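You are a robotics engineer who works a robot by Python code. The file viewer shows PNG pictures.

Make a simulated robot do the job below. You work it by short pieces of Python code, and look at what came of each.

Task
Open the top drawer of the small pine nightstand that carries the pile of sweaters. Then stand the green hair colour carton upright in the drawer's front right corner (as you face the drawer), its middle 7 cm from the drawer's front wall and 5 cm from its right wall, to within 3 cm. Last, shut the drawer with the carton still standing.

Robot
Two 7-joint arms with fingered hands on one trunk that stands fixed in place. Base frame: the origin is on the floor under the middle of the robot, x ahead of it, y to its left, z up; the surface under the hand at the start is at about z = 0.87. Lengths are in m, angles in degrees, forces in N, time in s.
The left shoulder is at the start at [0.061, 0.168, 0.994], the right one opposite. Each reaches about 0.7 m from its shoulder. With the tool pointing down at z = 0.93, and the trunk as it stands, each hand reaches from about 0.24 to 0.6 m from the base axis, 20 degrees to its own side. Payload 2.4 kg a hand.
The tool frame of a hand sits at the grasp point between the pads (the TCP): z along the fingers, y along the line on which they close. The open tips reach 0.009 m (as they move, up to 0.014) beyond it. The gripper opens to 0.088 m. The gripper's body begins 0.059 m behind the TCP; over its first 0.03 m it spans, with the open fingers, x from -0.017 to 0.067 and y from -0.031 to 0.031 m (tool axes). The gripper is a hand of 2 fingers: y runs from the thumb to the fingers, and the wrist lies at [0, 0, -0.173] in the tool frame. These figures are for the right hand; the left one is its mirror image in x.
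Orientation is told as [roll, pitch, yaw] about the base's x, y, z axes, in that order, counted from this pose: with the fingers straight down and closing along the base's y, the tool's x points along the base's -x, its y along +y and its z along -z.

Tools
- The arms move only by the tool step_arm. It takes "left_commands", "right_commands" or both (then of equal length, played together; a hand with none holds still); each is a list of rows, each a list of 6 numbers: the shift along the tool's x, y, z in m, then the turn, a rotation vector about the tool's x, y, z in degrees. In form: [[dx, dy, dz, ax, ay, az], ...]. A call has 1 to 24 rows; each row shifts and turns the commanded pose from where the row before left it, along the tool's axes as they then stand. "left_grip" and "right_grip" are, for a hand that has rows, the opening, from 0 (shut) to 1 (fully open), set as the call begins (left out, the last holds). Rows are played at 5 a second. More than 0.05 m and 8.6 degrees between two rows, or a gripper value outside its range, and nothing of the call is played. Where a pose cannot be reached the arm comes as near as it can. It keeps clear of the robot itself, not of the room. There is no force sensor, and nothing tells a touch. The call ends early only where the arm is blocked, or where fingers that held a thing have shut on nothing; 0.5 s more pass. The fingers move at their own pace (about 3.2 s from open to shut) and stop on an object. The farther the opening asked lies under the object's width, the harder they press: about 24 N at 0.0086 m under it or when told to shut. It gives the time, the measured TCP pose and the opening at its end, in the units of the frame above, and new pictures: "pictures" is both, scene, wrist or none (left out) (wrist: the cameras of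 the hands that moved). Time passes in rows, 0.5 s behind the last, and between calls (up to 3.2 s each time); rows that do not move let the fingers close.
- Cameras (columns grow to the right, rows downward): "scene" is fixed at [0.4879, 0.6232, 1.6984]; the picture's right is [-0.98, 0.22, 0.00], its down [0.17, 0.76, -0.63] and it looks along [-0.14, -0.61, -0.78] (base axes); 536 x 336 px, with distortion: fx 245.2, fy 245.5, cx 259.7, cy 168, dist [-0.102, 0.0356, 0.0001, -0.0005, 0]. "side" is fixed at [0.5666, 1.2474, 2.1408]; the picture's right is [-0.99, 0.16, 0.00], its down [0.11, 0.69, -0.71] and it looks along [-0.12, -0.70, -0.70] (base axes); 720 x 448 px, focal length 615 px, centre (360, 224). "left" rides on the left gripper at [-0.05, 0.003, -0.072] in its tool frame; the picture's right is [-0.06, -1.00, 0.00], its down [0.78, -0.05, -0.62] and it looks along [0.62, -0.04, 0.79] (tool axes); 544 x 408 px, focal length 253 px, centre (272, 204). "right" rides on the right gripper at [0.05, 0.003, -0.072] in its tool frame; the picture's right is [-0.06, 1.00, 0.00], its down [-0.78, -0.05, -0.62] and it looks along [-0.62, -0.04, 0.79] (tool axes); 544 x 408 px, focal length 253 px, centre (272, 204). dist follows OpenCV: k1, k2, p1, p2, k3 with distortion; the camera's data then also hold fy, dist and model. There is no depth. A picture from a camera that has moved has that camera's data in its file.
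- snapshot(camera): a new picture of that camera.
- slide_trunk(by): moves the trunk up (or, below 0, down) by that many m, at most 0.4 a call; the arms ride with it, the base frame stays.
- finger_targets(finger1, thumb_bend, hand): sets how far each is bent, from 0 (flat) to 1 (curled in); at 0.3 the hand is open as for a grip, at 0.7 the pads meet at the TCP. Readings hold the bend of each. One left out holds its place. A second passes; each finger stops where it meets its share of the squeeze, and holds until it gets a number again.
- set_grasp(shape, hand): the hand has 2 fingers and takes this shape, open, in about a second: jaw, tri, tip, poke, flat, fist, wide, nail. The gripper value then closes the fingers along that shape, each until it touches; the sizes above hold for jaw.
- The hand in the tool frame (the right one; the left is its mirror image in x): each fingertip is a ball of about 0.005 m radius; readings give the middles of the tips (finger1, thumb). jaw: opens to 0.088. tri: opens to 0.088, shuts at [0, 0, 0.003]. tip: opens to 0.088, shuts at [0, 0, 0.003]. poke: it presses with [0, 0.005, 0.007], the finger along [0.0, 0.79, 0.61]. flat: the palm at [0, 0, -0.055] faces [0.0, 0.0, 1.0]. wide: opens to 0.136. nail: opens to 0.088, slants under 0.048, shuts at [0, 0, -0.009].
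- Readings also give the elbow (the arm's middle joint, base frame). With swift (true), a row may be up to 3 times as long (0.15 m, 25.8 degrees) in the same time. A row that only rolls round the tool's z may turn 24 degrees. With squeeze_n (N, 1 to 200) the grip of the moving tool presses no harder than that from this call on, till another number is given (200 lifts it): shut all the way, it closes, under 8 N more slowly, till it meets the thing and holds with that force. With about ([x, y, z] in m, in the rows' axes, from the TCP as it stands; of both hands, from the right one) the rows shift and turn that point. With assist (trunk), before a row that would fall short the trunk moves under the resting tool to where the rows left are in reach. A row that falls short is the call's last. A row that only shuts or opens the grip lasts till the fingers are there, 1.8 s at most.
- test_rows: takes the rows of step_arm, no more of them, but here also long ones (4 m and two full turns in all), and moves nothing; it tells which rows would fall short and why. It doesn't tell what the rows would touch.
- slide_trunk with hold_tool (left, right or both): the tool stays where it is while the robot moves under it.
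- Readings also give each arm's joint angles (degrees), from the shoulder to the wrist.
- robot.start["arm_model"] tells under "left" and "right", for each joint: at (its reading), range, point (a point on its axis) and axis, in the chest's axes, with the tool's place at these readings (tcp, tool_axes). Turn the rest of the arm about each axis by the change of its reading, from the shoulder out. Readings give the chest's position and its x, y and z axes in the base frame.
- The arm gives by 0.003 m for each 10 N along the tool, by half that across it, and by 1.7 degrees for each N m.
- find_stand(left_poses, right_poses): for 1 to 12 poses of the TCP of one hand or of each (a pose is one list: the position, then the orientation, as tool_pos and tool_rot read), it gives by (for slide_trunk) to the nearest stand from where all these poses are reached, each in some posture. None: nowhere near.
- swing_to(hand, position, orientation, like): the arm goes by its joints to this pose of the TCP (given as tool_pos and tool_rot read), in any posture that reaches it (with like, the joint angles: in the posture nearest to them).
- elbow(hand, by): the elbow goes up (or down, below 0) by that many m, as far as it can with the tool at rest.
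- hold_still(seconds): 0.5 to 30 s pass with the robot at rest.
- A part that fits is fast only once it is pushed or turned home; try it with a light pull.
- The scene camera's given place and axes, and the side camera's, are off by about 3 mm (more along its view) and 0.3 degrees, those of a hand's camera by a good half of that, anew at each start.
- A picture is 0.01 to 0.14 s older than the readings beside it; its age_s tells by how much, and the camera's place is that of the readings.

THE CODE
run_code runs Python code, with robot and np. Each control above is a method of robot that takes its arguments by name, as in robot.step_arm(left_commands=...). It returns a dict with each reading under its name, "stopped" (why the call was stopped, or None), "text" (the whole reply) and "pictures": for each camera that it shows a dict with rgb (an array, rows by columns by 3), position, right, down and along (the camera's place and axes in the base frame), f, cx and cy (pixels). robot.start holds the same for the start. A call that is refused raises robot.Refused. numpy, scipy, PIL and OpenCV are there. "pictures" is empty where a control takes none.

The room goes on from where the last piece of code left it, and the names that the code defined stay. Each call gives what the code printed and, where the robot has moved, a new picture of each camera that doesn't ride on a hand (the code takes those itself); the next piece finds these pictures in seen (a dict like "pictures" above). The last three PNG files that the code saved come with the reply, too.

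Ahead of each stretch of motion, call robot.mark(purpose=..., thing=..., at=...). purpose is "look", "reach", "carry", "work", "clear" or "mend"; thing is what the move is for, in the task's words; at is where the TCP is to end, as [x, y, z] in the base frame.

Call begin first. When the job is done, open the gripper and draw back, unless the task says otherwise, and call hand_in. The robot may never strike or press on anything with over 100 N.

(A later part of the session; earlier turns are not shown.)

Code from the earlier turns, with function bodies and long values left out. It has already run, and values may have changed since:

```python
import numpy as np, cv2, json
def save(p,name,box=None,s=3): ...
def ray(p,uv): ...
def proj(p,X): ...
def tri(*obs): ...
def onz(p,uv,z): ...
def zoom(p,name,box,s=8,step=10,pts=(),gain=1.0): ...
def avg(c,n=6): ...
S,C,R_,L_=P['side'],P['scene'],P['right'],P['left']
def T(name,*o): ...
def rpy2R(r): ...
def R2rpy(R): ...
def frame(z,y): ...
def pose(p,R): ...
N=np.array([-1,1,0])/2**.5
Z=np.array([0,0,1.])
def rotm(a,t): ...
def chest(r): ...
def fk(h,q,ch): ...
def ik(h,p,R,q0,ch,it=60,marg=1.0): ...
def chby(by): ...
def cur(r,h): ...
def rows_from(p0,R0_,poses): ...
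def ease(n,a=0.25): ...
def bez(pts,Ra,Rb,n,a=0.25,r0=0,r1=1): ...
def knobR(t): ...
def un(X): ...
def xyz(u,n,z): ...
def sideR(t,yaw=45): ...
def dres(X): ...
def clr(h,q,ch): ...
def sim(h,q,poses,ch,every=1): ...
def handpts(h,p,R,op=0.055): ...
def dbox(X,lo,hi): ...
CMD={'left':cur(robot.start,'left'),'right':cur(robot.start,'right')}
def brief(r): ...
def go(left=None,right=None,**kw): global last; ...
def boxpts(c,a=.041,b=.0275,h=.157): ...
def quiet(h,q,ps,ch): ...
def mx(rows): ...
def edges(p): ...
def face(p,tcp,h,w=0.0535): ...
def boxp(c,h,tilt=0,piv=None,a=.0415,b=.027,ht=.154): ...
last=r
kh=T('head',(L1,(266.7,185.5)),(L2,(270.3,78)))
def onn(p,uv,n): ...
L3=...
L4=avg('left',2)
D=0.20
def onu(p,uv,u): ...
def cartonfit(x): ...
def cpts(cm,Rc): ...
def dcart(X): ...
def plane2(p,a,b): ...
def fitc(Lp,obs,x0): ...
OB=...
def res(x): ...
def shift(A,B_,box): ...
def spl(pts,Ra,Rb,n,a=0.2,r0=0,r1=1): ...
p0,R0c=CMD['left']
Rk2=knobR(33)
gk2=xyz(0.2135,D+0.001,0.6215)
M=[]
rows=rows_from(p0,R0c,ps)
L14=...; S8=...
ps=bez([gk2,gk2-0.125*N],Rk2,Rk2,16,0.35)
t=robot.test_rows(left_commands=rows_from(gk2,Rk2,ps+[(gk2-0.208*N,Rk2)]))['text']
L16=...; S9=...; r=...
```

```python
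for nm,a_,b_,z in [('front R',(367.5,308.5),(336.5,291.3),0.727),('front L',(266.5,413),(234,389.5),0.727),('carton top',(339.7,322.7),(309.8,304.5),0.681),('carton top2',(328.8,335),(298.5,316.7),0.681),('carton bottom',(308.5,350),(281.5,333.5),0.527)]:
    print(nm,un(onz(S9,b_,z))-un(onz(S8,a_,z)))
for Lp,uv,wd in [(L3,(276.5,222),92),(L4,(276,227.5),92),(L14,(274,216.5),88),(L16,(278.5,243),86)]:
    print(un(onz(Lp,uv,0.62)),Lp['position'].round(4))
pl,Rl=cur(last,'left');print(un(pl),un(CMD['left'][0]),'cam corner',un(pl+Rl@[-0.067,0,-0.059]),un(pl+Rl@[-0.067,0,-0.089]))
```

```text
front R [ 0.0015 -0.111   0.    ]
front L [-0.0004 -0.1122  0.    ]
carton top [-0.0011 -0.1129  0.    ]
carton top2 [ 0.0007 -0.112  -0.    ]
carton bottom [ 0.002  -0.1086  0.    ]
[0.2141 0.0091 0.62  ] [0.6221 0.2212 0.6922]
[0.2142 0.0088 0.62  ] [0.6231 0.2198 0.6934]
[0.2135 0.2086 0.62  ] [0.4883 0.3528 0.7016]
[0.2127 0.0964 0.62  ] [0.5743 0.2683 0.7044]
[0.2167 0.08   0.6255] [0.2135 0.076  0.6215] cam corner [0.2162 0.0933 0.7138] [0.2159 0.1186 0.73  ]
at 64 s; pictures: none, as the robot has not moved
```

```python
p0,R0c=CMD['left']
ds=np.cumsum([.002,.004,.007,.009,.010,.010,.010,.009,.008,.006,.005,.004,.003,.002,.0015]);print(ds[-1])
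ps=[(p0-d*N,R0c) for d in ds]
t=robot.test_rows(left_commands=rows_from(p0,R0c,ps))['text'];print(t)
if 'every row' in t:
    robot.mark(purpose='work',thing='top drawer of the nightstand',at=[float(a) for a in ps[-1][0]])
    r=go(left=ps);print(r['left_fingertips'])
    L17=avg('left',3);S10=avg('side')
    zoom(L17,'a.png',(0,0,544,408),2,40,pts=[kh,cur(r,'left')[0]])
    zoom(S10,'b.png',(190,230,370,448),5,20);zoom(S,'c.png',(190,230,370,448),5,20)
```

```text
0.09050000000000002
every row is in reach
left fingertips at the last pose, as now bent (base frame): [[0.663, 0.177, 0.621], [0.656, 0.171, 0.622]]
stopped: None
clock 67.0
left_tool_pos [0.6581, 0.1812, 0.6254]
left_tool_rot [0.4, -57.2, -45.1]
left_opening 0.0124
left_joint angles [86.4, 34.6, -85.2, 44.9, 137.8, -35.1, 20.4]
left_elbow [0.3124, 0.2995, 0.7935]
right_tool_pos [0.392, 0.1028, 0.9107]
right_tool_rot [-0.1, -59.7, 30.0]
right_opening 0.0875
right_joint angles [144.9, 16.7, -91.6, 124.9, 64.6, -69.9, 2.9]
right_elbow [0.294, -0.219, 1.0373]
left joints allow a turn about the tool's z of [200.0, -160.0]
trunk travel left (down, up) [-0.102, 0.748]
chest position [0.0708, 0.0014, 0.874]
chest axes [[0.9615, -0.0002, -0.2748], [-0.0002, 1.0, -0.0016], [0.2748, 0.0016, 0.9615]]
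>> left joints allow a turn about the tool's z of [200.0, -160.0]
left err [-0.0021  0.0055  0.0039] [ 0.012  -0.2951  0.2358]
[[0.0, 0.0023, -0.0006], [-0.0001, -0.007, -0.0009]]
at 67 s; pictures: scene, side, a.png, b.png, c.png
```

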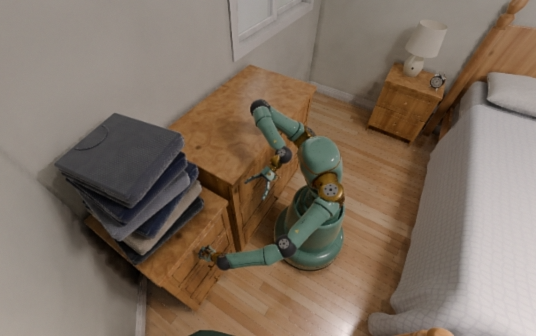

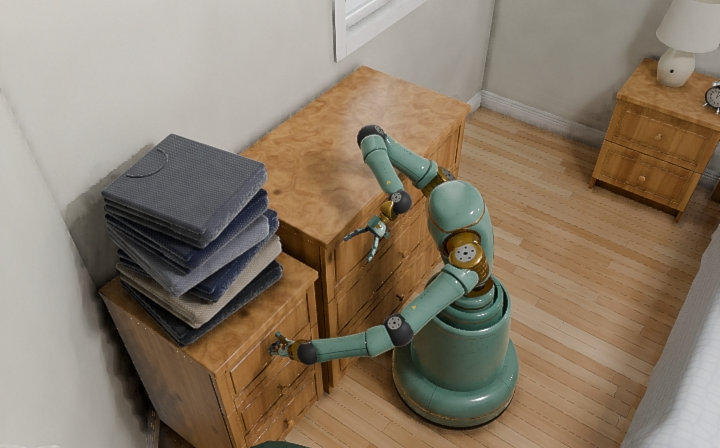

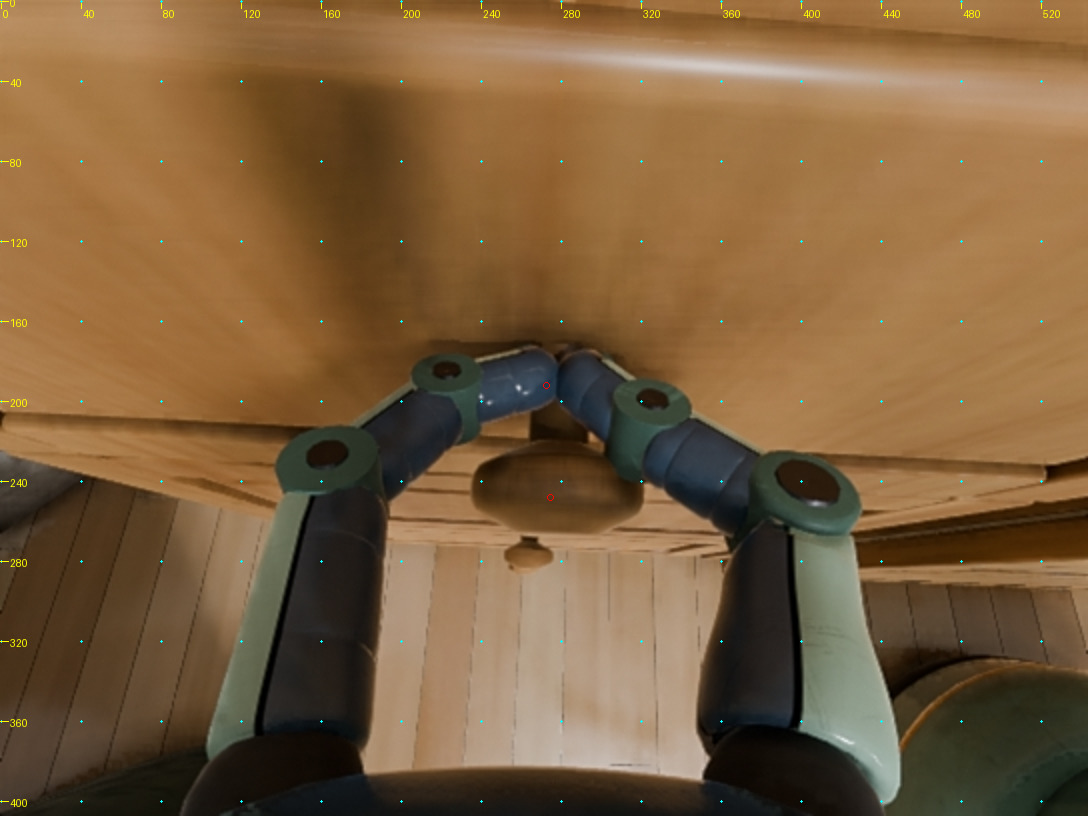

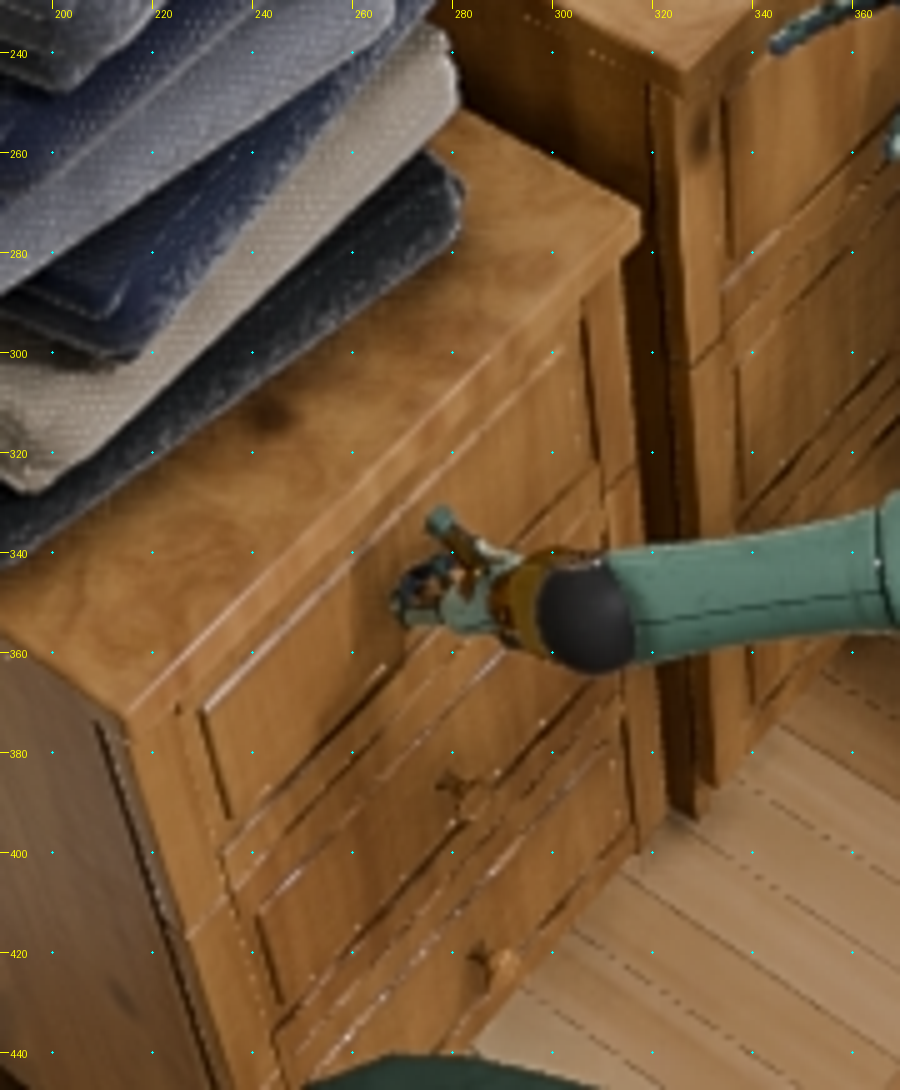

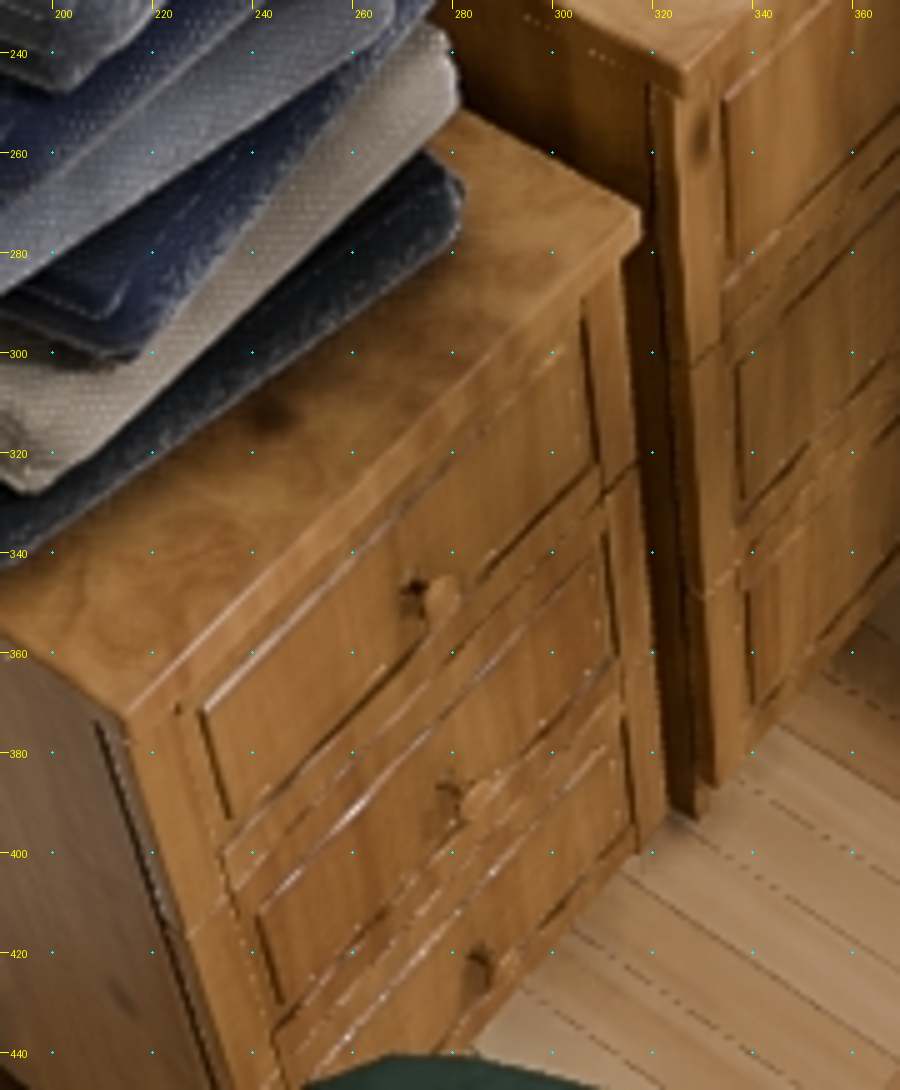

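```python
p0,R0c=CMD['left'];end=xyz(0.20,0.125,0.70)
robot.mark(purpose='clear',thing='knob of the top drawer',at=[float(a) for a in end])
p1=p0+0.008*N
r=go(left=[(p0+0.005*N,R0c),(p1,R0c),(p1,R0c),(p1,R0c)],left_grip=1.0);print(r['left_fingertips'])
if r['left_opening']>0.045 and not r['stopped']:
    ps=bez([p1,p1+0.07*N+0.01*Z,end],R0c,R0c,9,0.3)
    r=go(left=ps)
L18=avg('left',3);S11=avg('side');C11=avg('scene')
print('drawer vs start',shift(S,S11,(222,365,245,398)),shift(S,S11,(298,288,314,324)),'sweaters',shift(S,S11,(100,130,270,300)),'dresser',shift(S,S11,(340,60,400,90)))
print(clr('right',r['right_joint angles'],chest(r)))
zoom(L18,'a.png',(0,0,544,408),2,40,pts=[kh]);zoom(S11,'b.png',(80,60,540,448),2,40)
```

```text
stopped: None
clock 68.2
left_tool_pos [0.6561, 0.1807, 0.6221]
left_tool_rot [0.4, -57.2, -45.1]
left_opening 0.0879
left_joint angles [85.9, 36.2, -85.3, 47.8, 137.3, -33.8, 21.1]
left_elbow [0.3078, 0.3044, 0.7937]
right_tool_pos [0.3923, 0.1026, 0.9107]
right_tool_rot [-0.1, -59.7, 30.0]
right_opening 0.0875
right_joint angles [145.2, 16.5, -91.3, 125.1, 64.8, -70.1, 3.1]
right_elbow [0.2933, -0.2213, 1.0379]
left joints allow a turn about the tool's z of [200.0, -160.0]
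trunk travel left (down, up) [-0.102, 0.748]
chest position [0.0733, 0.0008, 0.8729]
chest axes [[0.9608, -0.0007, -0.2773], [0.0004, 1.0, -0.0009], [0.2773, 0.0008, 0.9608]]
>> left joints allow a turn about the tool's z of [200.0, -160.0]
left err [ 0.0015 -0.0007  0.0006] [ 0.012  -0.2951  0.2358]
[[0.0, 0.0554, 0.0015], [0.0004, -0.0507, 0.0039]]
stopped: None
clock 70.5
left_tool_pos [0.5528, 0.2643, 0.7005]
left_tool_rot [0.4, -57.1, -45.2]
left_opening 0.0877
left_joint angles [92.2, 69.8, -87.1, 86.9, 129.6, -33.7, 35.4]
left_elbow [0.2032, 0.4122, 0.8428]
right_tool_pos [0.3926, 0.1026, 0.9104]
right_tool_rot [-0.1, -59.7, 30.0]
right_opening 0.0875
right_joint angles [145.1, 16.7, -91.4, 125.1, 64.7, -70.0, 3.0]
right_elbow [0.2956, -0.2169, 1.0353]
left joints allow a turn about the tool's z of [210.0, -160.0]
trunk travel left (down, up) [-0.102, 0.748]
chest position [0.0728, 0.0013, 0.873]
chest axes [[0.9609, -0.0004, -0.2768], [0.0, 1.0, -0.0014], [0.2768, 0.0014, 0.9609]]
>> left joints allow a turn about the tool's z of [210.0, -160.0]
left err [ 0.0008 -0.0005  0.0005] [ 0.0827 -0.2247  0.1357]
drawer vs start [ 0.0121 -0.0173] [-0.0537 -0.5152] sweaters [-0.0022 -0.0818] dresser [-1.6796 -3.3436]
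0.08813428731128342
at 70 s; pictures: scene, side, a.png, b.png
```

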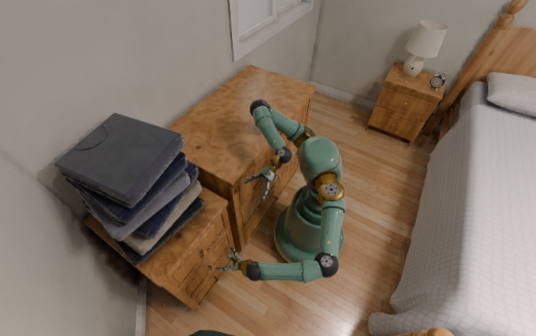

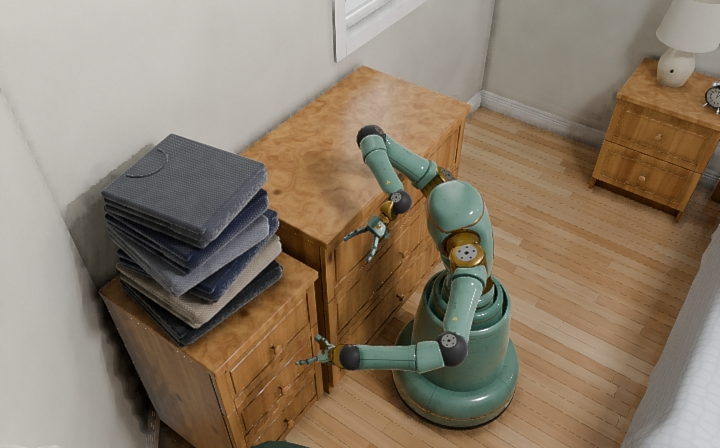

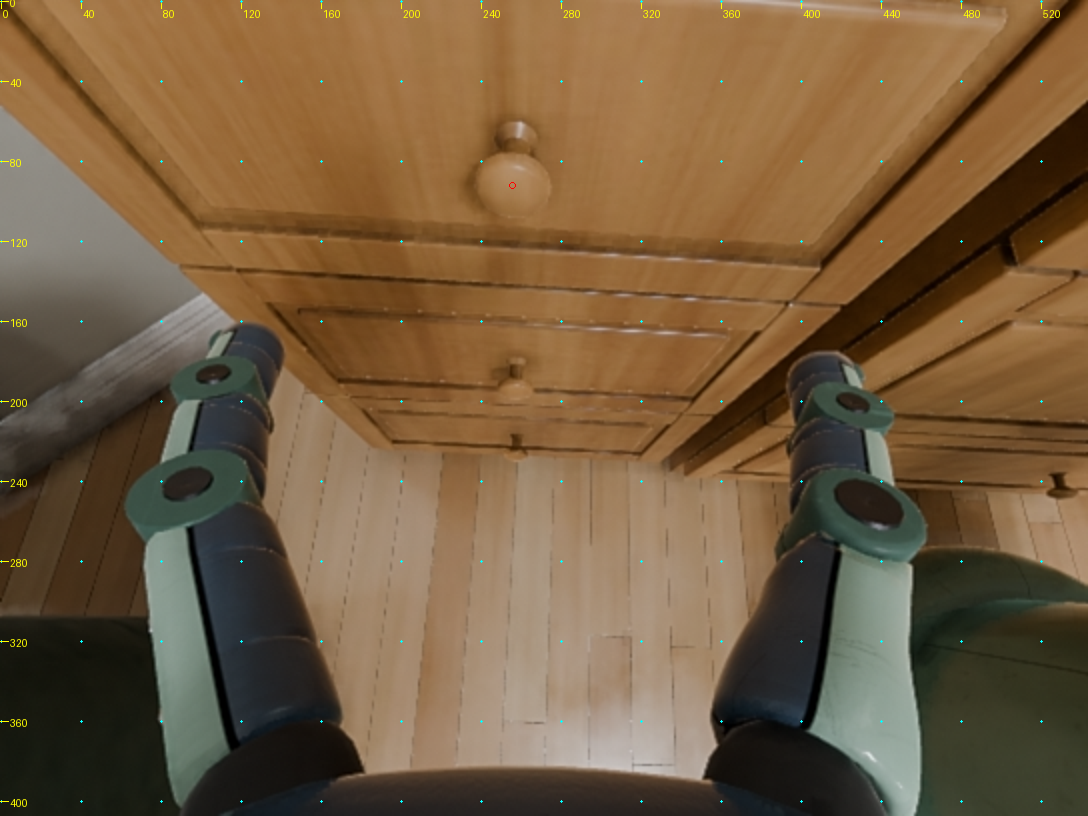

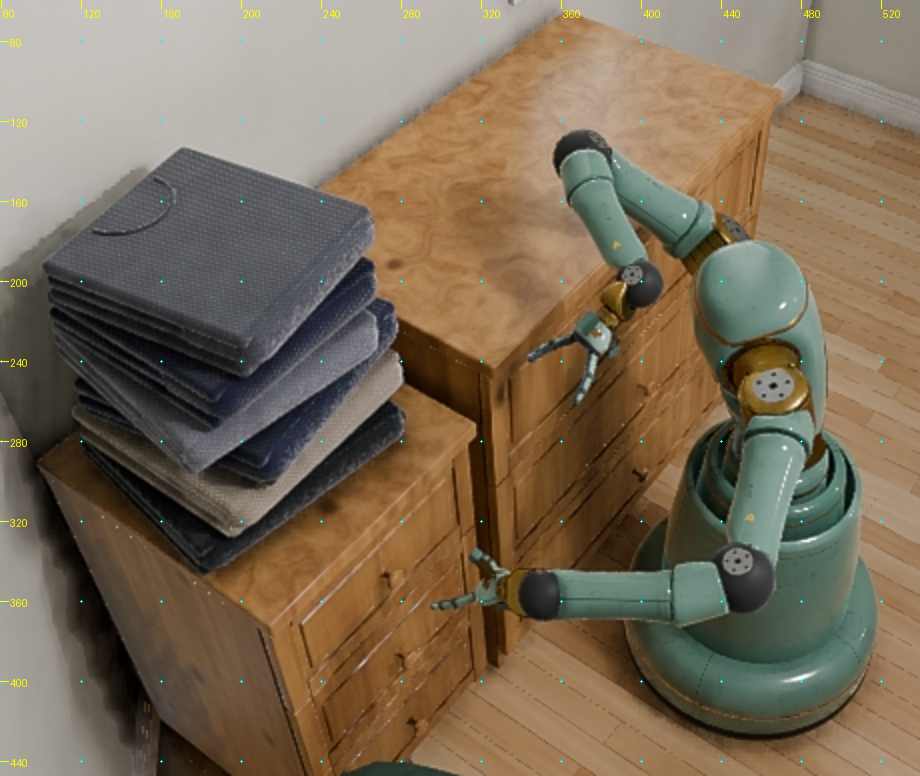

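```python
print('dresser',shift(S,S11,(300,225,340,268)),shift(S,S11,(445,85,475,120)),'hamper',shift(S,S11,(250,436,310,448)))
```

```text
dresser [-0.4945 -0.1652] [-0.0021  0.0932] hamper [0.0513 0.0501]
at 70 s; pictures: none, as the robot has not moved
```

Request:
hand_in()

```text
Handed in.
```

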